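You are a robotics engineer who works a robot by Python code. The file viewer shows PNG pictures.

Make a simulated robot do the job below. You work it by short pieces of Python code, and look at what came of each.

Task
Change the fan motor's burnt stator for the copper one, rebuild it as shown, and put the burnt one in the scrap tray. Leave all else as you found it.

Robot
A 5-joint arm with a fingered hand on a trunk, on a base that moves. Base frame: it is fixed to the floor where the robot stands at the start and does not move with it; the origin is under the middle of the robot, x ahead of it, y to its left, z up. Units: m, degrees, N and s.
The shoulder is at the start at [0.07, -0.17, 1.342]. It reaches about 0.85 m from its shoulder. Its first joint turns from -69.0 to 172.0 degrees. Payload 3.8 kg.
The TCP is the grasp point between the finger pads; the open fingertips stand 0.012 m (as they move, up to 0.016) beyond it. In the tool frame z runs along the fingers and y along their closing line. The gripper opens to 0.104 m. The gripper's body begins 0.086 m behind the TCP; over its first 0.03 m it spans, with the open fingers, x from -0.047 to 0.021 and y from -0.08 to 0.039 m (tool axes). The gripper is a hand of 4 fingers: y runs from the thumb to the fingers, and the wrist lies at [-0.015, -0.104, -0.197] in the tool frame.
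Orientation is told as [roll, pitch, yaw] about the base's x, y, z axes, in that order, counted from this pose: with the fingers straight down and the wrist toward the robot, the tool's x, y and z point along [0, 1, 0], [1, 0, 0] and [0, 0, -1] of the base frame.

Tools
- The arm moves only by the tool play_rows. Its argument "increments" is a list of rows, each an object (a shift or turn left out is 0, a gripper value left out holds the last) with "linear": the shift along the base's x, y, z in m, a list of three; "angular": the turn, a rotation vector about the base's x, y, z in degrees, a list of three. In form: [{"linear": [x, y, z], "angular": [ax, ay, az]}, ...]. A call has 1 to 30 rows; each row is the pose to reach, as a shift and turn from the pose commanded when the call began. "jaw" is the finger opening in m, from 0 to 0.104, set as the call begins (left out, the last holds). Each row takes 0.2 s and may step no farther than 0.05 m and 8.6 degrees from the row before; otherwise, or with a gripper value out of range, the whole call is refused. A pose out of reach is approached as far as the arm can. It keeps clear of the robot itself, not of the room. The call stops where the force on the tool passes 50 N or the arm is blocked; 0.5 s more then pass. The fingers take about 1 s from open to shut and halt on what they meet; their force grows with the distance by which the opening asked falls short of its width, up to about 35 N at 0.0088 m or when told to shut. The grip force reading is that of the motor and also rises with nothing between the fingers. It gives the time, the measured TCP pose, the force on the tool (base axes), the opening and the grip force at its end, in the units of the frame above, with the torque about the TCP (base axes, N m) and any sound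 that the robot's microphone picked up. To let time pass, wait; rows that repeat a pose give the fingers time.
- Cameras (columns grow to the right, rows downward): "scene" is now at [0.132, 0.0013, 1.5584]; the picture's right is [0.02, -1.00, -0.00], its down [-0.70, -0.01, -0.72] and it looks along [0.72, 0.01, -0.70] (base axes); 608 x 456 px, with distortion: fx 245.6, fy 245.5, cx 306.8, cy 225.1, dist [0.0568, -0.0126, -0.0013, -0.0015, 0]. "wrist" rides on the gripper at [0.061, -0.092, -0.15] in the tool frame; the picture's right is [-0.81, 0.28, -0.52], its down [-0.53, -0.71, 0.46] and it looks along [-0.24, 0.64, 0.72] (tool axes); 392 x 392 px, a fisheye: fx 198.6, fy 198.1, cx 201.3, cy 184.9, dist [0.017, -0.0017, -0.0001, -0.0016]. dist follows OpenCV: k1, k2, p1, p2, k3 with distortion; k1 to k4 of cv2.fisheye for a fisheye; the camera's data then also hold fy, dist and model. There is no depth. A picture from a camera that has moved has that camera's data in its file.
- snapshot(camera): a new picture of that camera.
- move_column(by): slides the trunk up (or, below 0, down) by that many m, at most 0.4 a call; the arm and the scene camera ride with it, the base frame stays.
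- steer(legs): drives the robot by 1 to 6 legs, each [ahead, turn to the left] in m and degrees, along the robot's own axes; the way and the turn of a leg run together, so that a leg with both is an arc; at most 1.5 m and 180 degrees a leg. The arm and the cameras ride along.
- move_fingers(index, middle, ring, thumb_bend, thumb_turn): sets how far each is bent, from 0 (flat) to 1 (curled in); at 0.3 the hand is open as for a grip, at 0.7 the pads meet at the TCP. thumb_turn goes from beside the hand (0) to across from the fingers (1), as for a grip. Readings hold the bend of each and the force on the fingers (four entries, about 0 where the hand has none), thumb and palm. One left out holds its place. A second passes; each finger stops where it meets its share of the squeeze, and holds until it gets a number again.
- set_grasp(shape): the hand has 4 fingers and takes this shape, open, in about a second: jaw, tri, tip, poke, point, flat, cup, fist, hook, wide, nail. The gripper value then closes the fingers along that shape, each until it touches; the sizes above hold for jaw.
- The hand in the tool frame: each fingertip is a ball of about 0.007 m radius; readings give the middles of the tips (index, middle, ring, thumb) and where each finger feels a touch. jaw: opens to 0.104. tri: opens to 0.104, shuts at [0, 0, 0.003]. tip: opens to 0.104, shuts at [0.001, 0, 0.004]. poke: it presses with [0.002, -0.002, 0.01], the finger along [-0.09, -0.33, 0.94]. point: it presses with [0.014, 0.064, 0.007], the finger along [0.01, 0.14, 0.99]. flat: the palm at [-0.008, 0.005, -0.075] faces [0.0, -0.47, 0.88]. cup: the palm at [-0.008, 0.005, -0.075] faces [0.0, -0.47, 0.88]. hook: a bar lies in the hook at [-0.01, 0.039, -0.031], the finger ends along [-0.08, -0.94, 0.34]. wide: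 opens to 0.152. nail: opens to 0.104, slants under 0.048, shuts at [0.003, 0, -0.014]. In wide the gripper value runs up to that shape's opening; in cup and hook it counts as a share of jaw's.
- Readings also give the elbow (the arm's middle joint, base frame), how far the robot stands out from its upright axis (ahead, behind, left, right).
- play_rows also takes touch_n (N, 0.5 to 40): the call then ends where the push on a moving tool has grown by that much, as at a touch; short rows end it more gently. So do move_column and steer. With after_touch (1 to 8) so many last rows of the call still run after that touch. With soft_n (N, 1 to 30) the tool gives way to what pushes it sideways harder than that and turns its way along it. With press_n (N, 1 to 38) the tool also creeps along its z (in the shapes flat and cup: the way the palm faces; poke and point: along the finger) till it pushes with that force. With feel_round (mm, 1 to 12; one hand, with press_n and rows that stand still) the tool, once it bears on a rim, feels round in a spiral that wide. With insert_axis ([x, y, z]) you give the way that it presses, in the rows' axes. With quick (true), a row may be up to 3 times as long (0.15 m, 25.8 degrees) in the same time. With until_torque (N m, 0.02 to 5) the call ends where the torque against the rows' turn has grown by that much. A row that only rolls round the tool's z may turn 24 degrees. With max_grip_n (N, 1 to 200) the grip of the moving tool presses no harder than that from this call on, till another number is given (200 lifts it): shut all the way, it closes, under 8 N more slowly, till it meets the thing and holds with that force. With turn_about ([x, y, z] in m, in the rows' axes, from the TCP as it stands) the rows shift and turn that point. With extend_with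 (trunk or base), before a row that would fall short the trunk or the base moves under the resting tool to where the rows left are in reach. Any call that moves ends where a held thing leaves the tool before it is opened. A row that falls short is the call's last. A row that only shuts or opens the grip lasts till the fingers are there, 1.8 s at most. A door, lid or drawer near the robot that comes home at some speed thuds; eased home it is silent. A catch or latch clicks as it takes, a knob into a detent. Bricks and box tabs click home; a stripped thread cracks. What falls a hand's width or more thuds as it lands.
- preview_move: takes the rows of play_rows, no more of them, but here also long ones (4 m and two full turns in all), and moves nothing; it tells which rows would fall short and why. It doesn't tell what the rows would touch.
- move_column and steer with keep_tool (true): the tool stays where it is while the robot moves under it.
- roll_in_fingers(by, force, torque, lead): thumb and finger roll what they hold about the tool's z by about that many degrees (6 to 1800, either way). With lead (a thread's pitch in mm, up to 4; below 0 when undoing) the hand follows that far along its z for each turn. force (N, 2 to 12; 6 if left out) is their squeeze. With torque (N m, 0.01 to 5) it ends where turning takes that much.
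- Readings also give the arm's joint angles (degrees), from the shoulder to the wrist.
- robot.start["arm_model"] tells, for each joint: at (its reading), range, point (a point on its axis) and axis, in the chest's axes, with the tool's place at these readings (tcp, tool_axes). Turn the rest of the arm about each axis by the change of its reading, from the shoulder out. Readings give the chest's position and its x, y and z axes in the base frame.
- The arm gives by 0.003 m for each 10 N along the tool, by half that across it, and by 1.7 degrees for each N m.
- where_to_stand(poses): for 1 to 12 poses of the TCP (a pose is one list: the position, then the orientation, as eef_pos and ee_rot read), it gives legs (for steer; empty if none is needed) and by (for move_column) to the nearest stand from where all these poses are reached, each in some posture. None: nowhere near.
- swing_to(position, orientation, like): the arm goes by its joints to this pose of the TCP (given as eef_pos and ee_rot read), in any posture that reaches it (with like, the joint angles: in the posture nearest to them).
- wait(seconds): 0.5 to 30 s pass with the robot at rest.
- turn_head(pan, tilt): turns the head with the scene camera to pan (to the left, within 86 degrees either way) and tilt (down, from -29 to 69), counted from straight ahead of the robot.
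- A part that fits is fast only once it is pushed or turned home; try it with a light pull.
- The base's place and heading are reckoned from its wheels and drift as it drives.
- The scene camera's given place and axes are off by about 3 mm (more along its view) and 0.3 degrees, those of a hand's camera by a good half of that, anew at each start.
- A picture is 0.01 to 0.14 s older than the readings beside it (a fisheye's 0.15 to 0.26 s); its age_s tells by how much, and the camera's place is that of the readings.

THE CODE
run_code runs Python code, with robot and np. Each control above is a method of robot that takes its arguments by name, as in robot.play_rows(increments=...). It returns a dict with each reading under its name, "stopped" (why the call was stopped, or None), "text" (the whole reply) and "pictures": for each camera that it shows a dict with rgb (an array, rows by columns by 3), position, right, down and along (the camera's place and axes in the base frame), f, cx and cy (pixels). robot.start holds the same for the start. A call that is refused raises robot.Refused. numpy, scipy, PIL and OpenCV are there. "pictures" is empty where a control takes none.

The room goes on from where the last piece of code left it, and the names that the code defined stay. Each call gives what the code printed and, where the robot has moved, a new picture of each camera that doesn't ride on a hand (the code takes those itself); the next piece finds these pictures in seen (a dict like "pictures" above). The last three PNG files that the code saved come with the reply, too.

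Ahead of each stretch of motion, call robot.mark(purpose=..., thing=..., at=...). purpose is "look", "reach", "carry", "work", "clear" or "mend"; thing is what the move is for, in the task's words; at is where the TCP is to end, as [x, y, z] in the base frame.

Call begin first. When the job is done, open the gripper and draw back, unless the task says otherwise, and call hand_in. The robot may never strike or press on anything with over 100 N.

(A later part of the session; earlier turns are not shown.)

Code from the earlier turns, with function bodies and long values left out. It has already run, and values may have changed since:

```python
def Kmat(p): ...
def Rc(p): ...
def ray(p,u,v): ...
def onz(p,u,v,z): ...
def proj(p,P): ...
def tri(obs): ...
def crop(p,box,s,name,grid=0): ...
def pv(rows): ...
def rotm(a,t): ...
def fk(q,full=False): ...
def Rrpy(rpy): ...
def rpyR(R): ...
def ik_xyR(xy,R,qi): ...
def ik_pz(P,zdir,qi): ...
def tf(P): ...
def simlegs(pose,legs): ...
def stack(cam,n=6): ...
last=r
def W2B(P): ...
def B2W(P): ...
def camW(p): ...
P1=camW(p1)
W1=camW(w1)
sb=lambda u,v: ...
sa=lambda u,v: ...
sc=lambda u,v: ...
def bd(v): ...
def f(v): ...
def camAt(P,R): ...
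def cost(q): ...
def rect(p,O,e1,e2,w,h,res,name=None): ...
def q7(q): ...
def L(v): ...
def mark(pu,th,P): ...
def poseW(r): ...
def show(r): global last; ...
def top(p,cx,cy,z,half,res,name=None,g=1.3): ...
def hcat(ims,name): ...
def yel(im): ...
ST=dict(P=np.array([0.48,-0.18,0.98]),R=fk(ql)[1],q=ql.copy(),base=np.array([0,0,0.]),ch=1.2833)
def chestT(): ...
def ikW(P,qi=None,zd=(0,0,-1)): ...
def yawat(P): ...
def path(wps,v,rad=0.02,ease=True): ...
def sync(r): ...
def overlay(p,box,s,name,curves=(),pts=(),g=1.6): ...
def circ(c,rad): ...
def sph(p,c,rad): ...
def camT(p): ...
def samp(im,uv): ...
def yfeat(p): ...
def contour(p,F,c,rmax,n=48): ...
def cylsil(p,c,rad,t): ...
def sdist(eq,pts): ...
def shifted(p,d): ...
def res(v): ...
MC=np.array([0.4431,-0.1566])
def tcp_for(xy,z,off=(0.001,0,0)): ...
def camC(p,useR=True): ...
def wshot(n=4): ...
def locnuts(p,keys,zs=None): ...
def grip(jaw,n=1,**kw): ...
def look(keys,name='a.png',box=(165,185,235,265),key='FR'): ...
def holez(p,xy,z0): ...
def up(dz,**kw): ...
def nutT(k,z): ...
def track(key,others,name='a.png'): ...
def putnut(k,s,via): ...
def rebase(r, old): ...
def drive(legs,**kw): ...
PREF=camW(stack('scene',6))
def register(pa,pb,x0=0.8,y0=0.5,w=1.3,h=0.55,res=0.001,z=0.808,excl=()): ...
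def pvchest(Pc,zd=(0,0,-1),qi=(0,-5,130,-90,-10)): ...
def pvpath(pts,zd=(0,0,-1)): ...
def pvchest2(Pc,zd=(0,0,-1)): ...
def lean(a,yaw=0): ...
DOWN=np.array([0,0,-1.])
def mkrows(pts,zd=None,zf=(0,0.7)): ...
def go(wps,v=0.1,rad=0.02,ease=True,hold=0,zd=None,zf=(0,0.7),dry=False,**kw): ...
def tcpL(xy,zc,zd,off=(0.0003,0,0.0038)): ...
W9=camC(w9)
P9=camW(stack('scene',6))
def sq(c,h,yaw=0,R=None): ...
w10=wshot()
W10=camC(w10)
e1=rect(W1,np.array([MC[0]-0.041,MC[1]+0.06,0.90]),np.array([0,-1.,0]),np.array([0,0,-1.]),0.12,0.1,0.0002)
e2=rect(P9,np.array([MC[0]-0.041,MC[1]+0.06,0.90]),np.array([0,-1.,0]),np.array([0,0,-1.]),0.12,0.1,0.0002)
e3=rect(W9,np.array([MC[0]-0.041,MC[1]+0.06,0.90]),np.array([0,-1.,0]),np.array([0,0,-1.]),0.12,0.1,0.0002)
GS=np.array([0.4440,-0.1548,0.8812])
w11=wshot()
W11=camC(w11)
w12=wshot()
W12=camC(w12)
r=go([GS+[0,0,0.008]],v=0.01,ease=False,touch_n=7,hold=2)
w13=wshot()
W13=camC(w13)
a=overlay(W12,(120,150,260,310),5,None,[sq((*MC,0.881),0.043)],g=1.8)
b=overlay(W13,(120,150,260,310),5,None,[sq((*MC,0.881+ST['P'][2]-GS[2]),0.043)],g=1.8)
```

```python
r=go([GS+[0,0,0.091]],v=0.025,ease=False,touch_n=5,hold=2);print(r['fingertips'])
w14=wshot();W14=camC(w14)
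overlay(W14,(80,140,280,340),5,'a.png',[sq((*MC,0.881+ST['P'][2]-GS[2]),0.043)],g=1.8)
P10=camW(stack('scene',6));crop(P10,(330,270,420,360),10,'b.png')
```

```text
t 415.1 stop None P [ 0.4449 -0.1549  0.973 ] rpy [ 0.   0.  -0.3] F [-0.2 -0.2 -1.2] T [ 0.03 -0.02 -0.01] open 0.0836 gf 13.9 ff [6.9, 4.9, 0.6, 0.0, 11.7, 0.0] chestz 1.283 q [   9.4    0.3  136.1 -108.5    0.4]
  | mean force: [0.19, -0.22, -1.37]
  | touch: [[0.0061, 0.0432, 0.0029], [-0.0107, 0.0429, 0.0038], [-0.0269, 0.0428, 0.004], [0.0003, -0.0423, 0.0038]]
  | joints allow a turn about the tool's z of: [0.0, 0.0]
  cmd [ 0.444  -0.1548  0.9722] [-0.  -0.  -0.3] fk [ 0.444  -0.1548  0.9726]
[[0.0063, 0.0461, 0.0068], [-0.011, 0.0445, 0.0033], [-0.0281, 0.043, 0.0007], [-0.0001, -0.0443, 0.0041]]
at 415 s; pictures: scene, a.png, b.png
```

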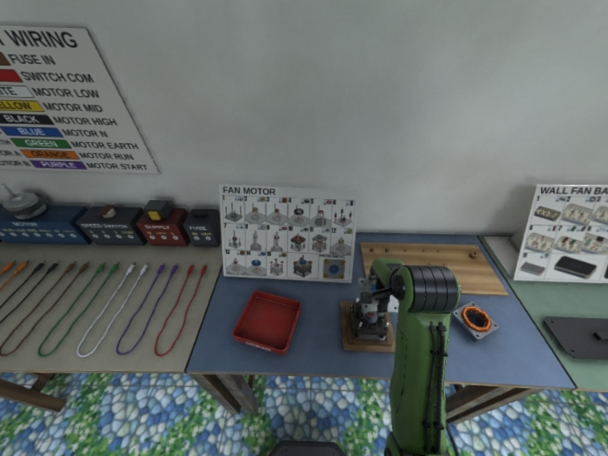

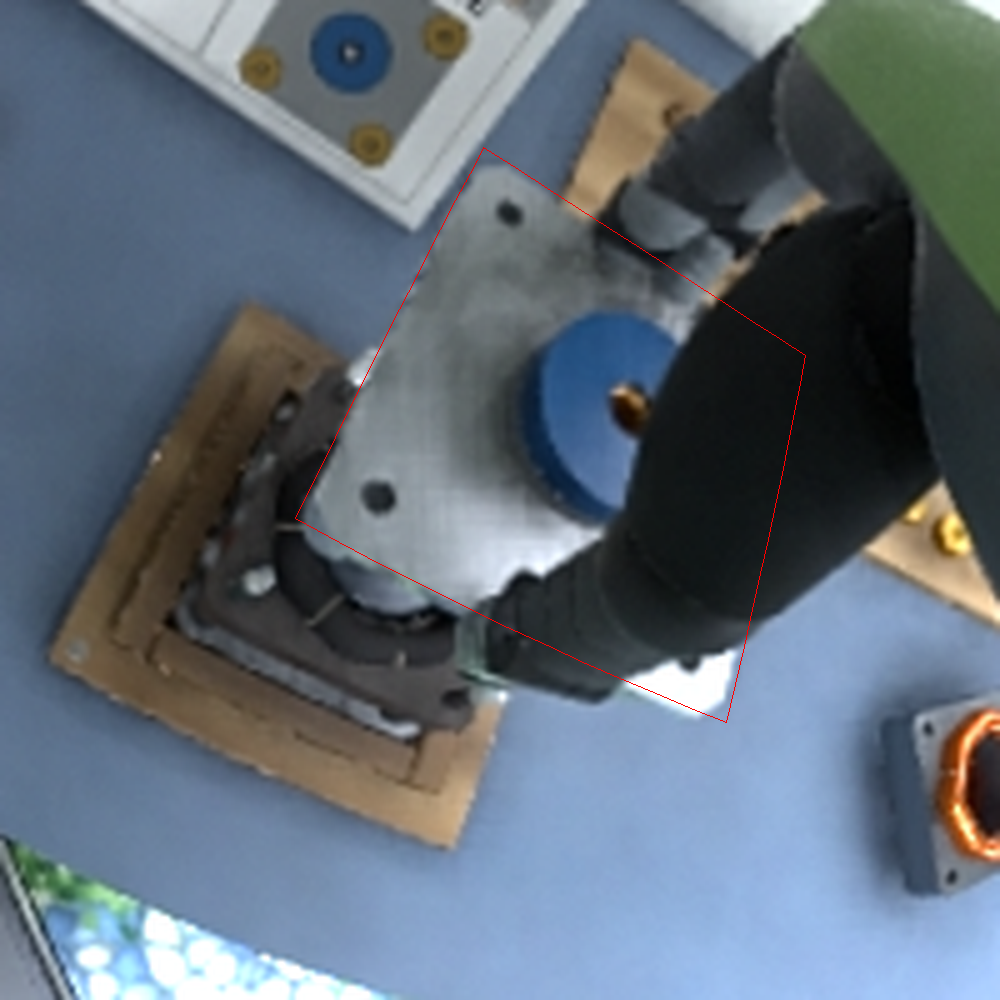

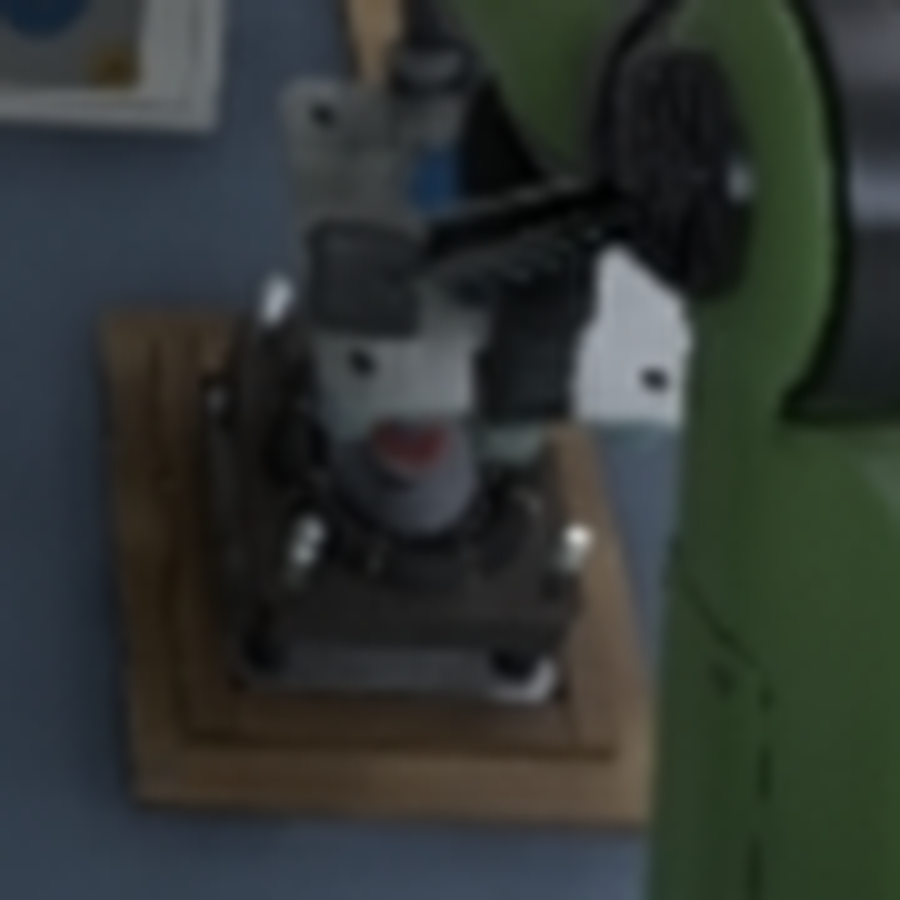

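```python
SS=np.array([0.612,-0.51])
r=go([(0.49,-0.27,0.972),(*SS,0.915),(*SS,0.848)],v=0.13,rad=0.05)
r=go([(*SS,0.818)],v=0.015,ease=False,touch_n=3);print(r['fingertips'])
w15=wshot();W15=camC(w15)
overlay(W15,(80,120,300,340),4.5,'a.png',g=1.5)
```

```text
t 418.0 stop stopped in row 13: the held thing left the tool; the commanded pose is now the measured one P [ 0.5673 -0.4185  0.9375] rpy [ -0.2   0.2 -53.4] F [-0.6 -0.3  0.3] T [-0.03 -0.03 -0.01] open 0.0448 gf 0.0 ff [0.0, 0.0, 0.0, 0.0, 0.0, 0.0] chestz 1.2814 q [ 26.5  28.9  90.3 -92.7  46. ]
  | joints allow a turn about the tool's z of: [0.0, 0.0]
  | heard: thud
  | stopped in row 13: the held thing left the tool; the commanded pose is now the measured one
  cmd [ 0.5662 -0.42    0.9364] [  0.   -0.  -53.6] fk [ 0.5677 -0.4201  0.9355]
t 425.3 stop stopped in row 28: the force on the tool changed by as much as was asked; the commanded pose now lies on the row's line, as far along as the tool got P [ 0.6131 -0.5069  0.8198] rpy [  0.1   0.4 -51.4] F [-0.2 -0.3  1.2] T [ 0.01 -0.02 -0.01] open 0.0 gf 13.6 ff [0.1, 0.1, 0.0, 0.0, 0.0, 0.1] chestz 1.2822 q [ 37.8  28.5  44.4 -55.7  39.3]
  | joints allow a turn about the tool's z of: [0.0, 0.0]
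  | stopped in row 28: the force on the tool changed by as much as was asked; the commanded pose now lies on the row's line, as far along as the tool got
  cmd [ 0.6113 -0.5086  0.8198] [  0.   -0.  -51.5] fk [ 0.6141 -0.5076  0.8207]
[[0.0068, 0.0065, 0.0045], [-0.0102, 0.0029, 0.0035], [-0.0272, 0.0042, 0.0006], [0.0007, -0.0004, 0.0017]]
at 425 s; pictures: scene, a.png
```

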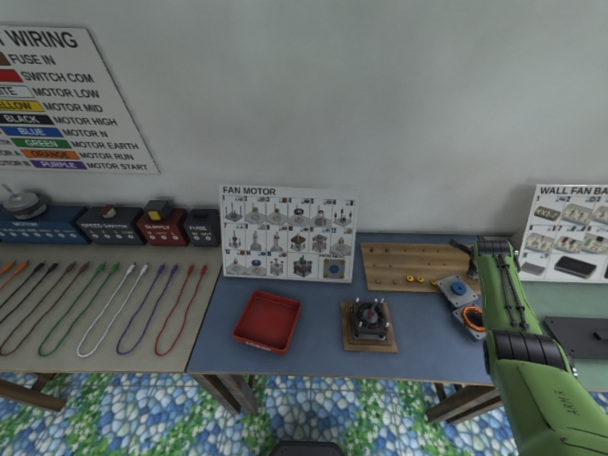

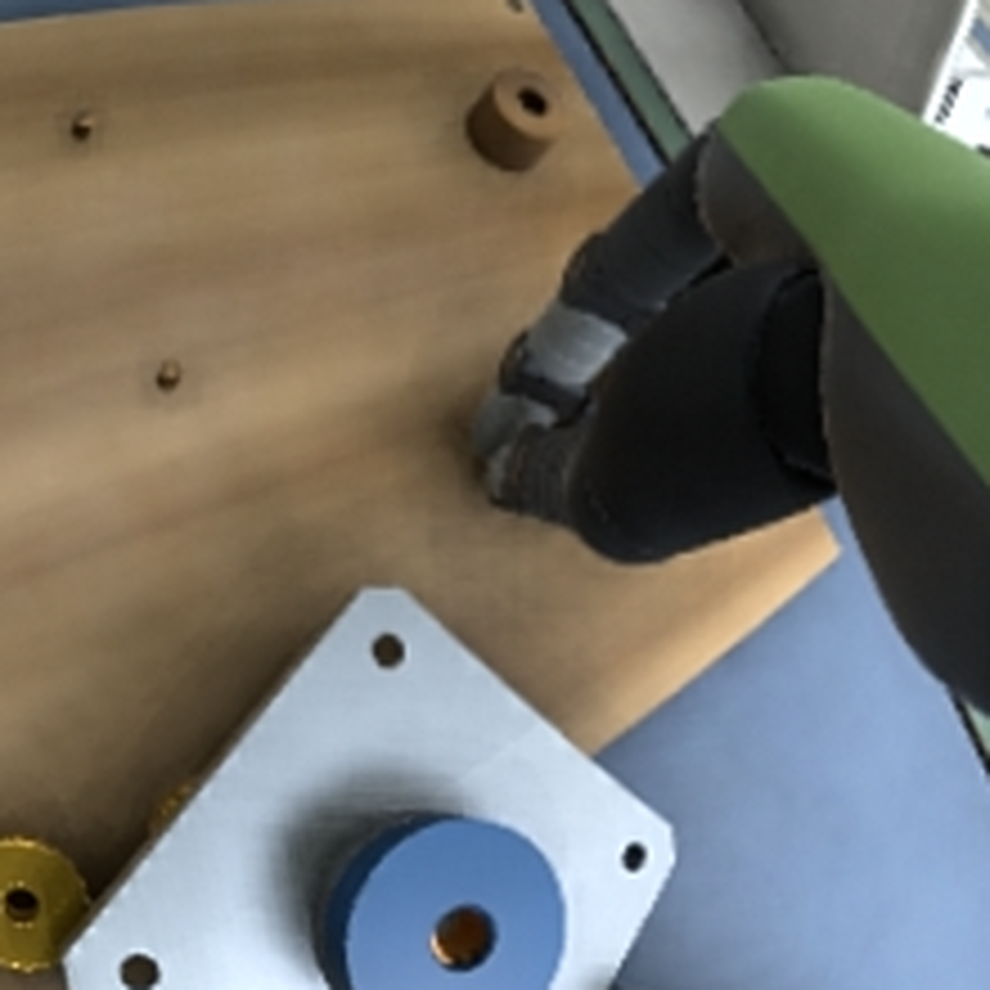

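```python
w15=wshot();W15=camC(w15);W15r=camW(w15)
crop(W15,(0,0,392,392),2.7,'a.png')
P11=camW(stack('scene',8));crop(P11,(395,250,505,340),10,'b.png')
hcat([top(p,0.55,-0.42,0.825,.12,.0004,g=1.5) for p in (W15r,P11)],'c.png')
```

```text
at 425 s; pictures: a.png, b.png, c.png
```

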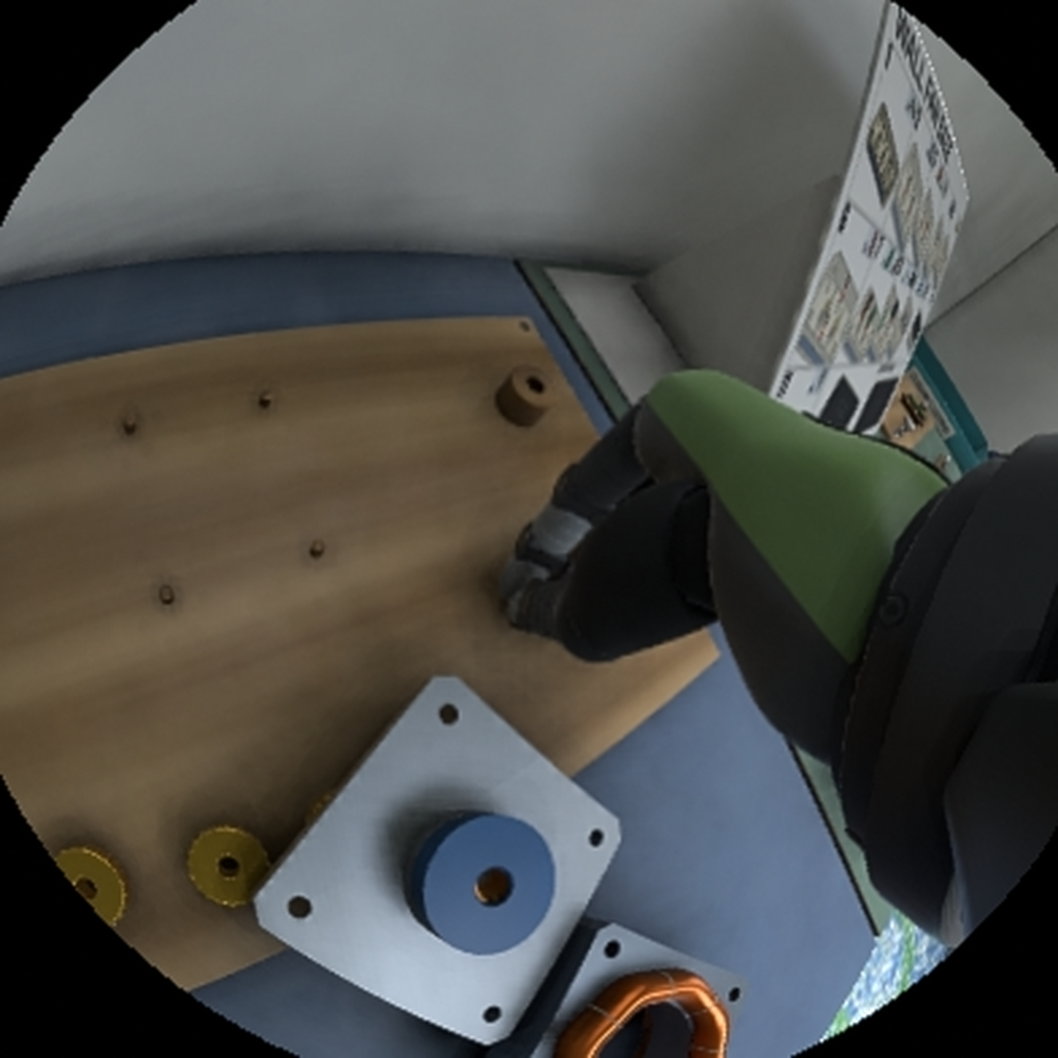

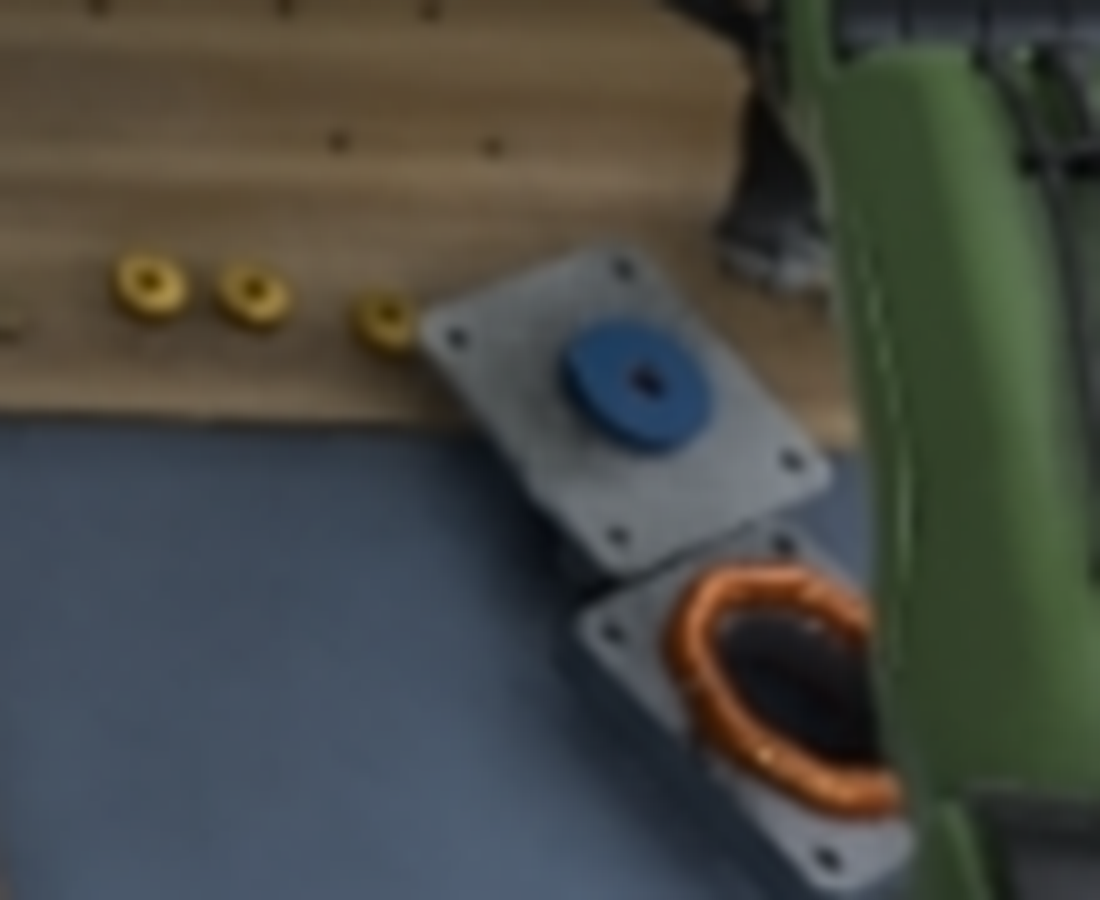

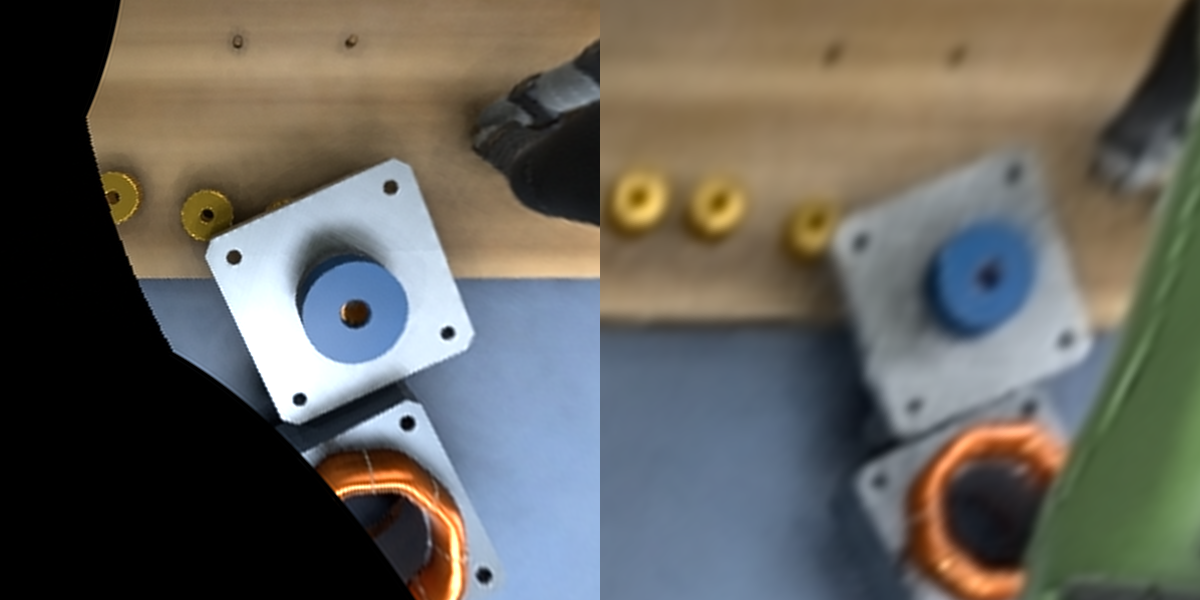

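```python
def ok(r):
    assert r['stopped'] is None and 'short' not in r['text'],r['stopped'];return r
sync(last);ST['zd']=DOWN.copy()
mark('mend','front end shield',ST['P']+[0,0,0.06])
r=ok(go([(0.606,-0.505,0.88)],v=0.1))
w16=wshot();W16=camC(w16)
mark('reach','burnt stator',(0.444,-0.155,0.853))
r=ok(go([(0.56,-0.42,0.94),(0.48,-0.25,0.972),(0.445,-0.158,0.972),(0.444,-0.1548,0.955)],v=0.16,rad=0.04,jaw=0.104,hold=2))
w17=wshot();W17=camC(w17);P12=camW(stack('scene',8))
overlay(W17,(80,140,280,340),5,'a.png',g=2.2)
crop(P12,(330,250,510,360),6,'b.png')
hcat([top(W17,*MC,0.864,.06,.0002,g=2.5),top(P12,*MC,0.864,.06,.0002,g=2.5)],'c.png')
```

```text
t 426.5 stop None P [ 0.6064 -0.5047  0.8805] rpy [ -0.1  -0.2 -56. ] F [0.3 1.1 0.4] T [-0.03 -0.03  0.03] open 0.0 gf 13.5 ff [0.0, 0.1, 0.1, 0.1, 0.0, 0.0] chestz 1.2822 q [ 35.   30.8  60.5 -71.   43.7]
  | joints allow a turn about the tool's z of: [0.0, 0.0]
  cmd [ 0.606 -0.505  0.88 ] [ -0.   -0.  -56.2] fk [ 0.6049 -0.5053  0.8804]
t 429.8 stop None P [ 0.4439 -0.1544  0.9539] rpy [ 0.  -0.3 -0.4] F [-0.4  0.   1.1] T [-0.05 -0.    0.02] open 0.0978 gf 0.1 ff [0.0, 0.0, 0.0, 0.0, 0.0, 0.1] chestz 1.2823 q [   6.5    0.3  134.9 -104.     0.6]
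  | mean force: [0.03, -0.63, -0.14]
  | joints allow a turn about the tool's z of: [0.0, 0.0]
  cmd [ 0.444  -0.1548  0.955 ] [ 0.  -0.  -0.3] fk [ 0.4437 -0.1547  0.955 ]
at 430 s; pictures: scene, a.png, b.png, c.png
```

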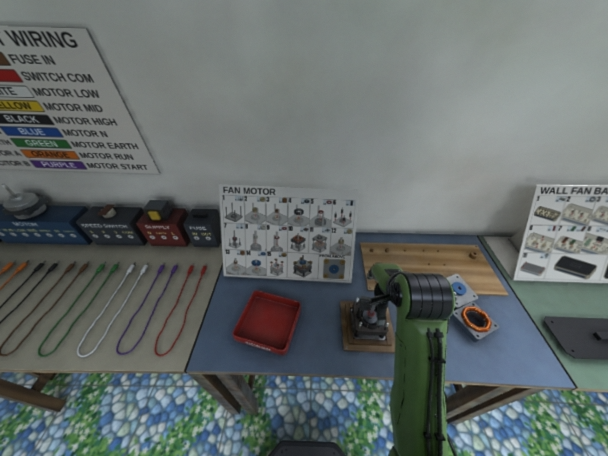

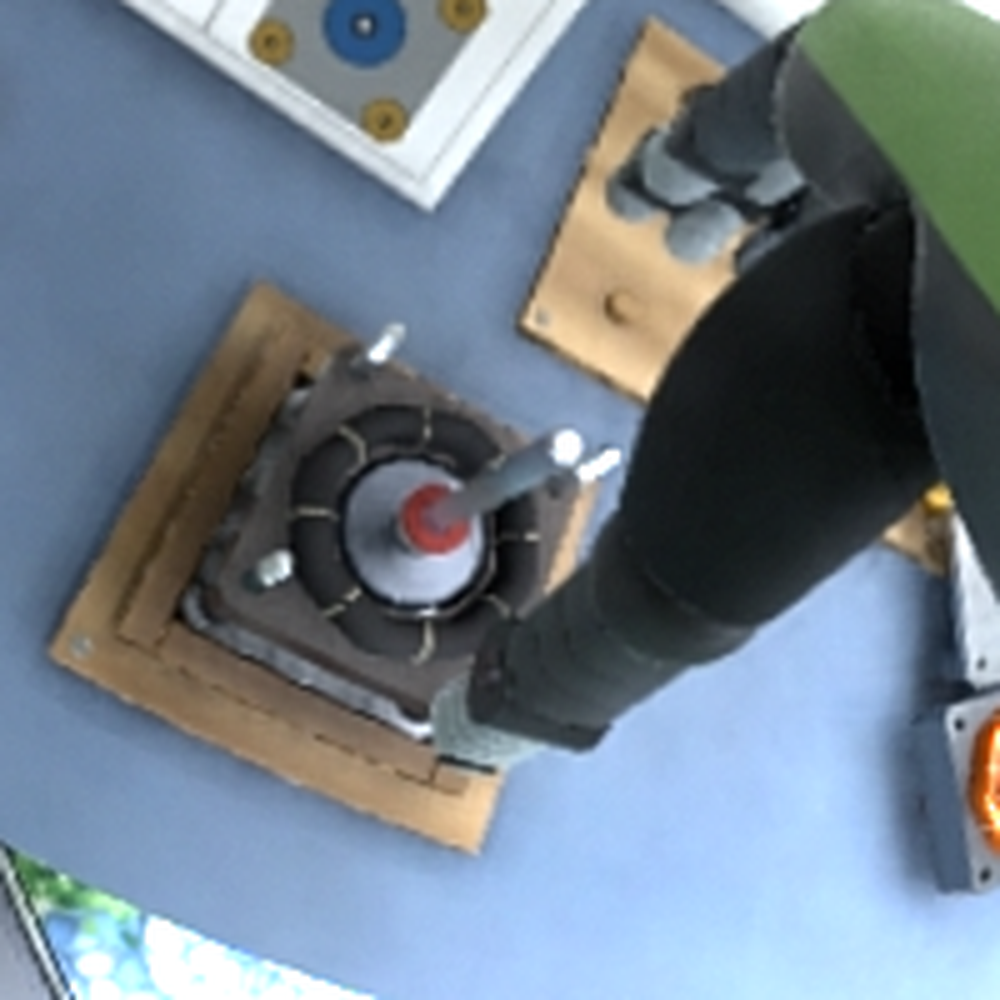

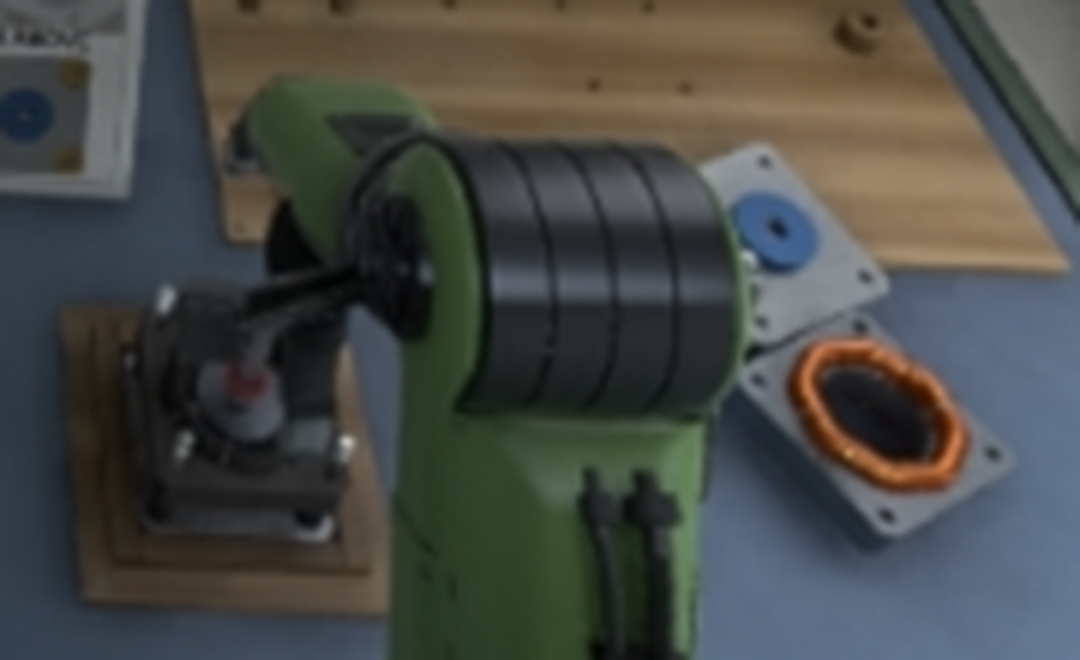

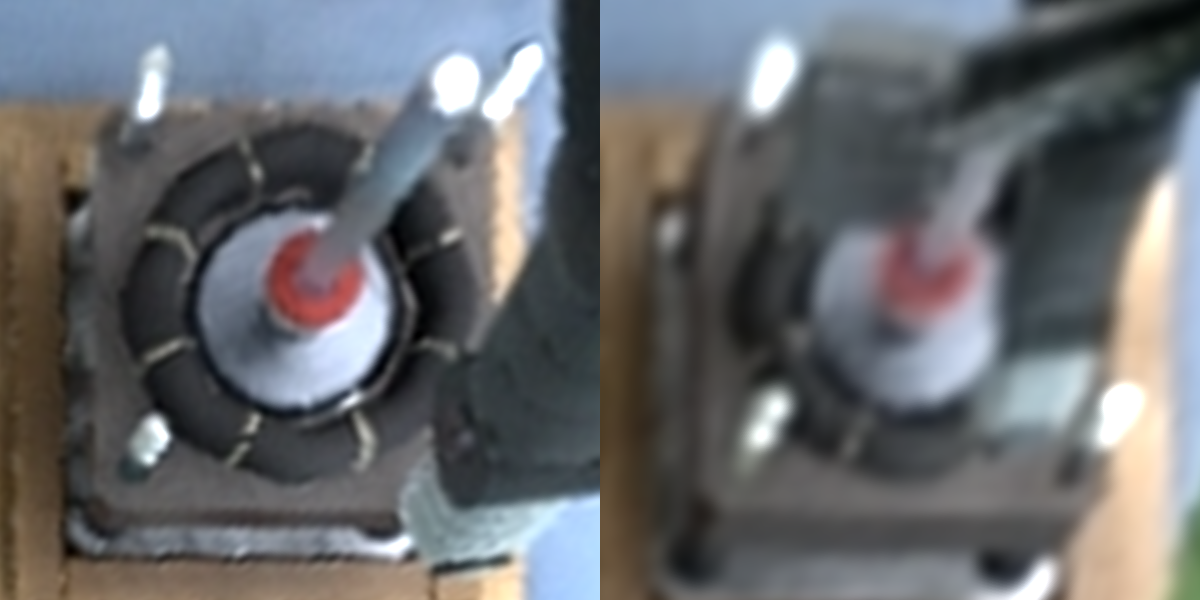

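```python
r=ok(go([(0.450,-0.1548,0.93),(0.450,-0.1548,0.885)],v=0.08))
r=go([(0.450,-0.1548,0.853)],v=0.015,ease=False,touch_n=2);print(r['fingertips'])
w18=wshot();W18=camC(w18)
overlay(W18,(100,130,300,330),5,'a.png',[sq((*MC,0.860),0.041),sq((*MC,0.840),0.041),circ((*MC,0.938),0.004)],g=2.5)
```

```text
t 433.5 stop None P [ 0.4502 -0.1546  0.8854] rpy [ 0.1 -0.3 -0.4] F [ 0.3 -0.3  0.2] T [-0.04 -0.04  0.02] open 0.0978 gf 0.1 ff [0.0, 0.0, 0.1, 0.0, 0.0, 0.0] chestz 1.2823 q [ -0.7   0.3 126.  -88.    0.6]
  | joints allow a turn about the tool's z of: [0.0, 0.0]
  cmd [ 0.45   -0.1548  0.885 ] [-0.  -0.  -0.2] fk [ 0.4494 -0.1548  0.8855]
t 436.2 stop None P [ 0.4489 -0.1549  0.8532] rpy [ 0.1 -0.3 -0.4] F [-0.8 -0.2  0.8] T [0.   0.01 0.01] open 0.0978 gf 0.1 ff [0.0, 0.0, 0.0, 0.1, 0.0, 0.4] chestz 1.2823 q [ -3.2   0.3 121.6 -81.1   0.6]
  | joints allow a turn about the tool's z of: [0.0, 0.0]
  cmd [ 0.45   -0.1548  0.853 ] [ 0.  -0.  -0.2] fk [ 0.4495 -0.1549  0.8538]
[[0.0066, 0.0592, 0.003], [-0.0112, 0.0583, 0.0038], [-0.0282, 0.0585, 0.0001], [0.0003, -0.0582, 0.0011]]
at 436 s; pictures: scene, a.png
```

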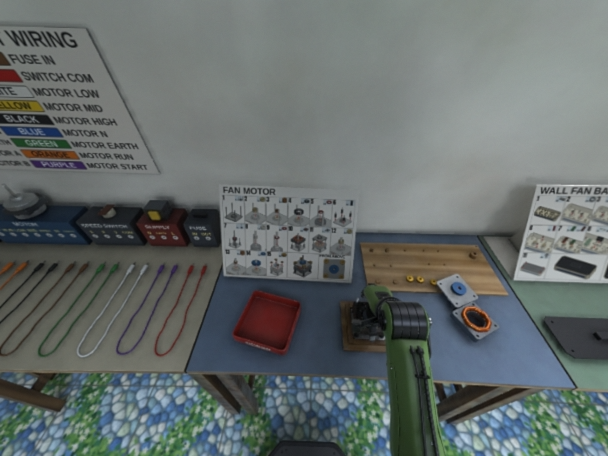

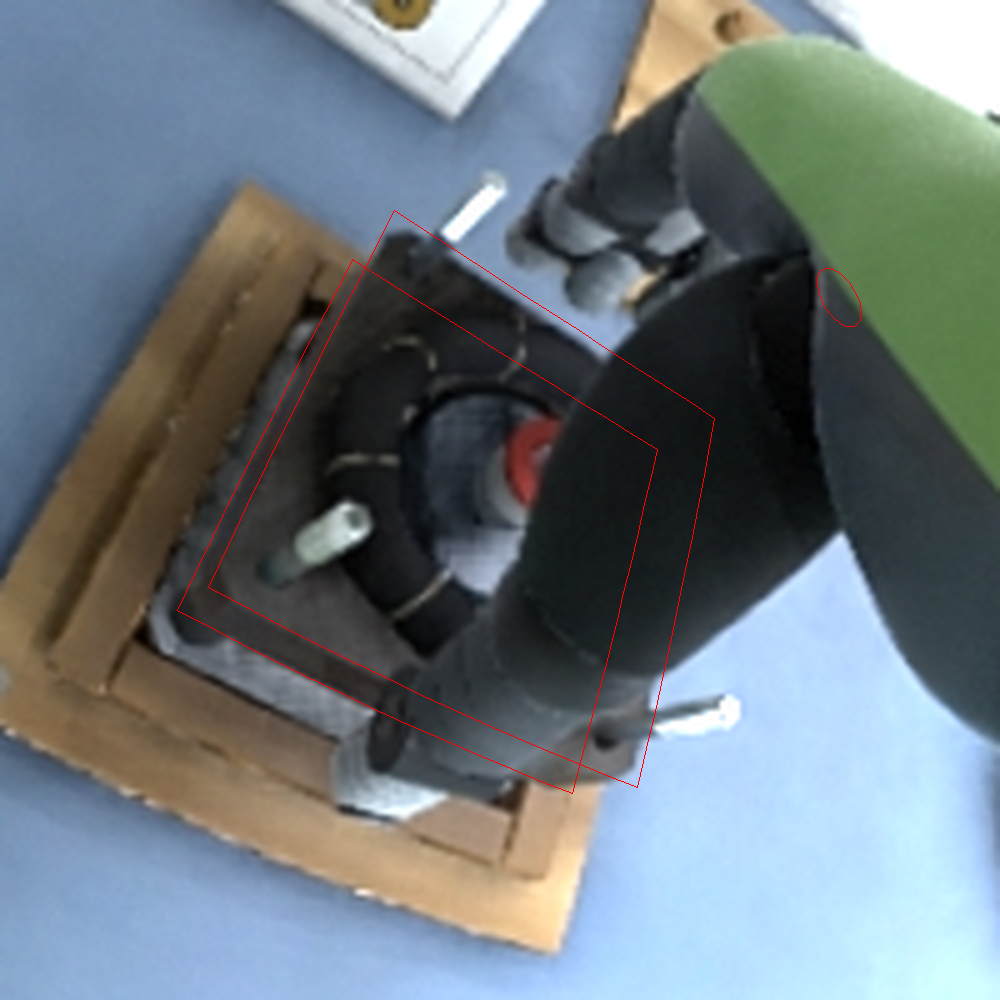

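```python
mark('carry','burnt stator',(0.46,-0.30,0.83))
r=ok(go([(0.4475,-0.1548,0.8548)],v=0.01,ease=False,hold=8,jaw=0.0,max_grip_n=24));print(r['fingertips'])
w19=wshot();W19=camC(w19);GB=ST['P'].copy()
r=go([GB+[0,0,0.006]],v=0.008,ease=False,touch_n=15,hold=3);print(r['fingertips'])
w20=wshot();W20=camC(w20)
a=overlay(W19,(120,160,260,300),5,None,[sq((*MC,0.860),0.041)],g=2.5)
b=overlay(W20,(120,160,260,300),5,None,[sq((*MC,0.860+ST['P'][2]-GB[2]),0.041)],g=2.5);hcat([a,b],'a.png')
```

```text
t 438.8 stop None P [ 0.4506 -0.154   0.8581] rpy [-0.1 -0.9 -0.1] F [7.2 0.4 2. ] T [-0.06 -0.43  0.18] open 0.0735 gf 0.1 ff [0.0, 0.0, 0.0, 0.1, 0.0, 0.0] chestz 1.281 q [ -3.4   0.3 122.4 -81.1   0.2]
  | mean force: [2.98, -1.54, 0.98]
  | joints allow a turn about the tool's z of: [0.0, 0.0]
  cmd [ 0.4475 -0.1548  0.8548] [-0.  -0.  -0.2] fk [ 0.4491 -0.1551  0.8563]
[[0.006, 0.0372, 0.0045], [-0.0118, 0.0373, 0.0042], [-0.028, 0.0369, -0.0003], [0.0005, -0.0559, 0.0016]]
t 440.8 stop stopped in row 7: the force on the tool changed by as much as was asked; the commanded pose now lies on the row's line, as far along as the tool got P [ 0.4437 -0.1517  0.8779] rpy [ 0.2 -1.6 -0.6] F [-15.3   3.1  21.8] T [ 0.12  0.77 -0.07] open 0.0378 gf 24.0 ff [0.0, 0.0, 0.3, 0.0, 0.0, 0.0] chestz 1.2824 q [ -2.6   0.3 125.6 -84.7   0.9]
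  | mean force: [1.37, 0.47, 8.28]
  | joints allow a turn about the tool's z of: [0.0, 0.0]
  | stopped in row 7: the force on the tool changed by as much as was asked; the commanded pose now lies on the row's line, as far along as the tool got
  cmd [ 0.4454 -0.1531  0.8768] [ 0.2 -1.6 -0.6] fk [ 0.447  -0.1546  0.8767]
[[0.006, 0.0128, -0.0012], [-0.0113, 0.0217, 0.0024], [-0.0271, 0.0244, 0.0003], [0.004, -0.0287, 0.0036]]
at 441 s; pictures: scene, a.png
```

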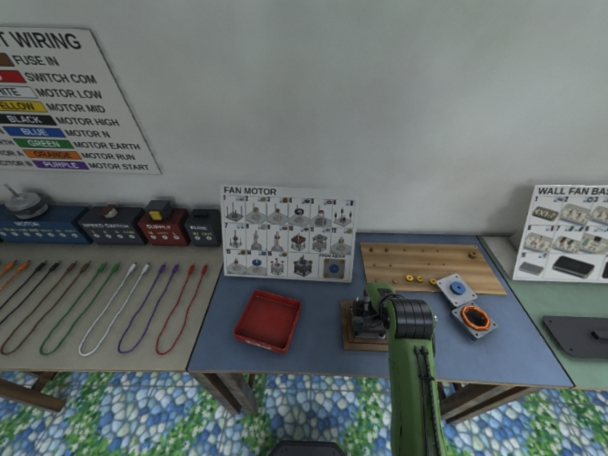

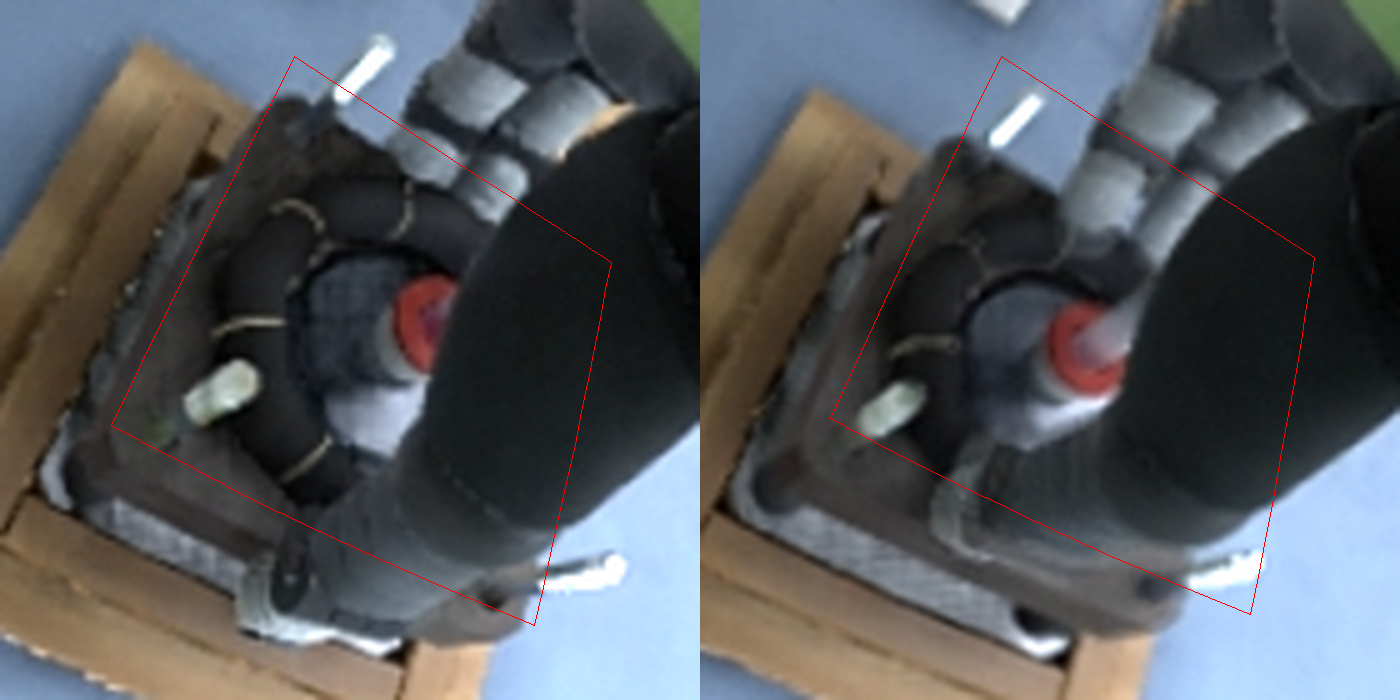

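```python
mark('mend','burnt stator',ST['P']+[0,0,0.02])
rows=[{'linear':[0,0,z]} for z in (0.008,0.015,0.02,0.02,0.02,0.02,0.02)]
r=robot.play_rows(increments=rows,jaw=0.104);show(r);print(r['fingertips'])
sync(r);print(ST['P'],rpyR(ST['R']))
w21=wshot();W21=camC(w21)
overlay(W21,(100,130,300,330),5,'a.png',[sq((*MC,0.860),0.041),sq((*MC,0.840),0.041),circ((*MC,0.938),0.004)],g=2.5)
P13=camW(stack('scene',6));reg=register(PREF,P13)
```

```text
t 442.4 stop None P [ 0.4516 -0.154   0.8965] rpy [ 0.2 -2.8 -0.5] F [0.1 0.2 0.9] T [-0.    0.02  0.03] open 0.0963 gf 0.1 ff [0.0, 0.0, 0.0, 0.0, 0.0, 0.1] chestz 1.2827 q [ -1.1   0.3 128.1 -87.2   0.8]
  | mean force: [-0.14, 0.22, -0.03]
  | joints allow a turn about the tool's z of: [0.0, 0.0]
[[0.006, 0.0579, 0.0034], [-0.0115, 0.059, 0.0039], [-0.0274, 0.0592, -0.0003], [0.0004, -0.0586, 0.0026]]
[ 0.4514 -0.1543  0.8967] [ 0.2    -2.8    -0.4763]
reg n 383 shift at motor mm [-0.0356 -0.0136] deg 0.014677811954537734 med 0.16359795984439984
at 443 s; pictures: scene, a.png
```

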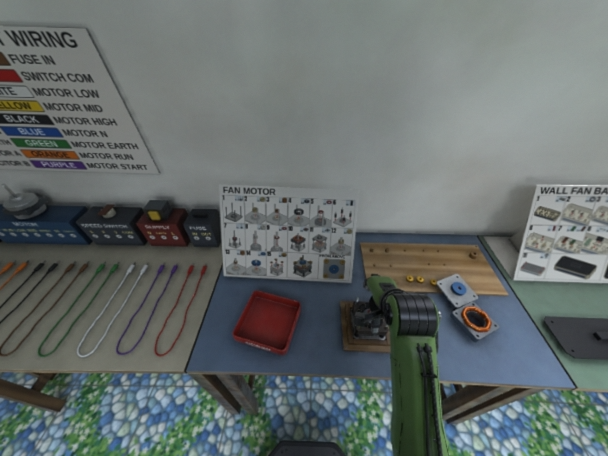

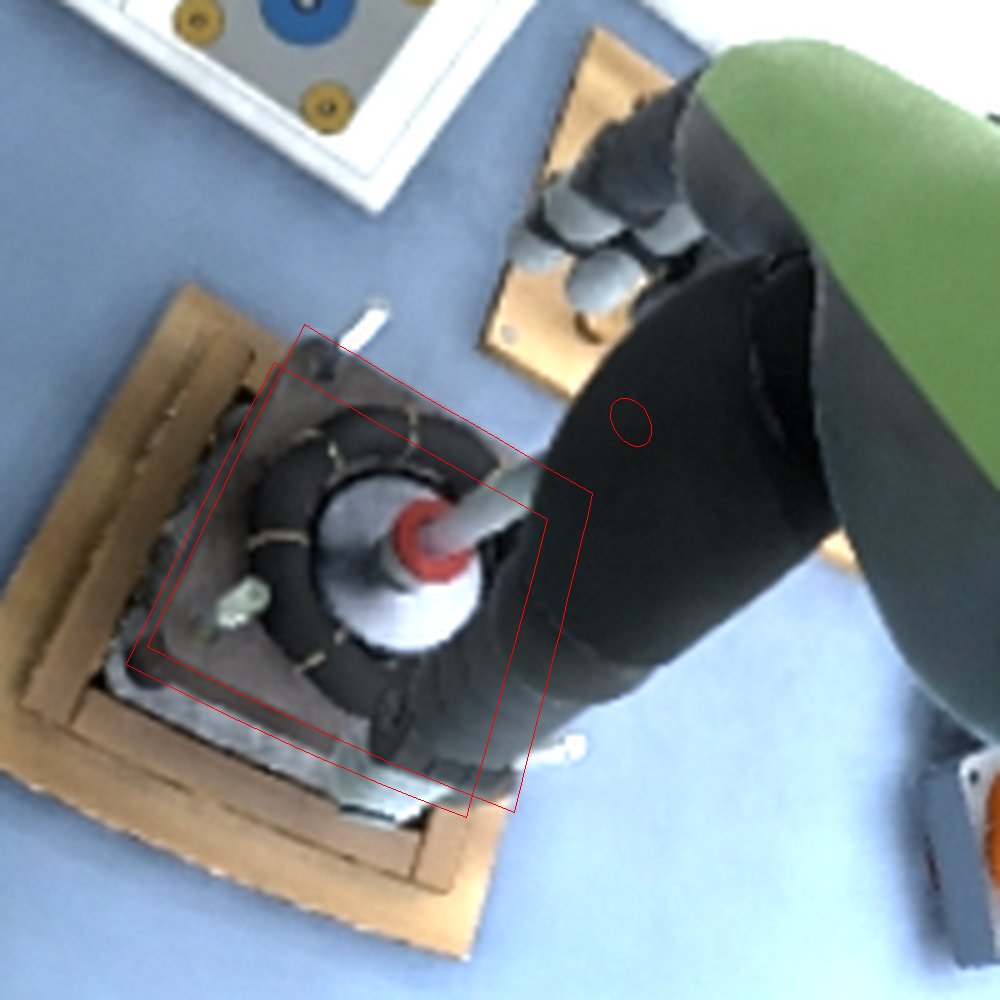

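```python
def gam(p,g=0.45):
    q=dict(p);q['rgb']=255*(np.clip(np.asarray(p['rgb'],float)/160,0,1))**g;return q
def axl(x,y): return np.array([[x,y,z] for z in np.linspace(0,-0.1,11)])
ims=[]
for w_ in (w18,w19,w14):
    T=camT(gam(w_));ims.append(overlay(T,(150,120,330,310),3.4,None,[axl(0,0),axl(0,-0.02),axl(0,-0.04),axl(0,0.02)],list(axl(0,0))+list(axl(0,-0.02))+list(axl(0,-0.04)),g=1))
hcat(ims,'a.png')
ims=[overlay(camT(gam(w_)),(150,120,330,310),3.4,None,g=1) for w_ in (w18,w19,w14)];hcat(ims,'b.png')
crop(gam(P1),(410,270,500,360),10,'c.png')
```

```text
at 443 s; pictures: a.png, b.png, c.png
```

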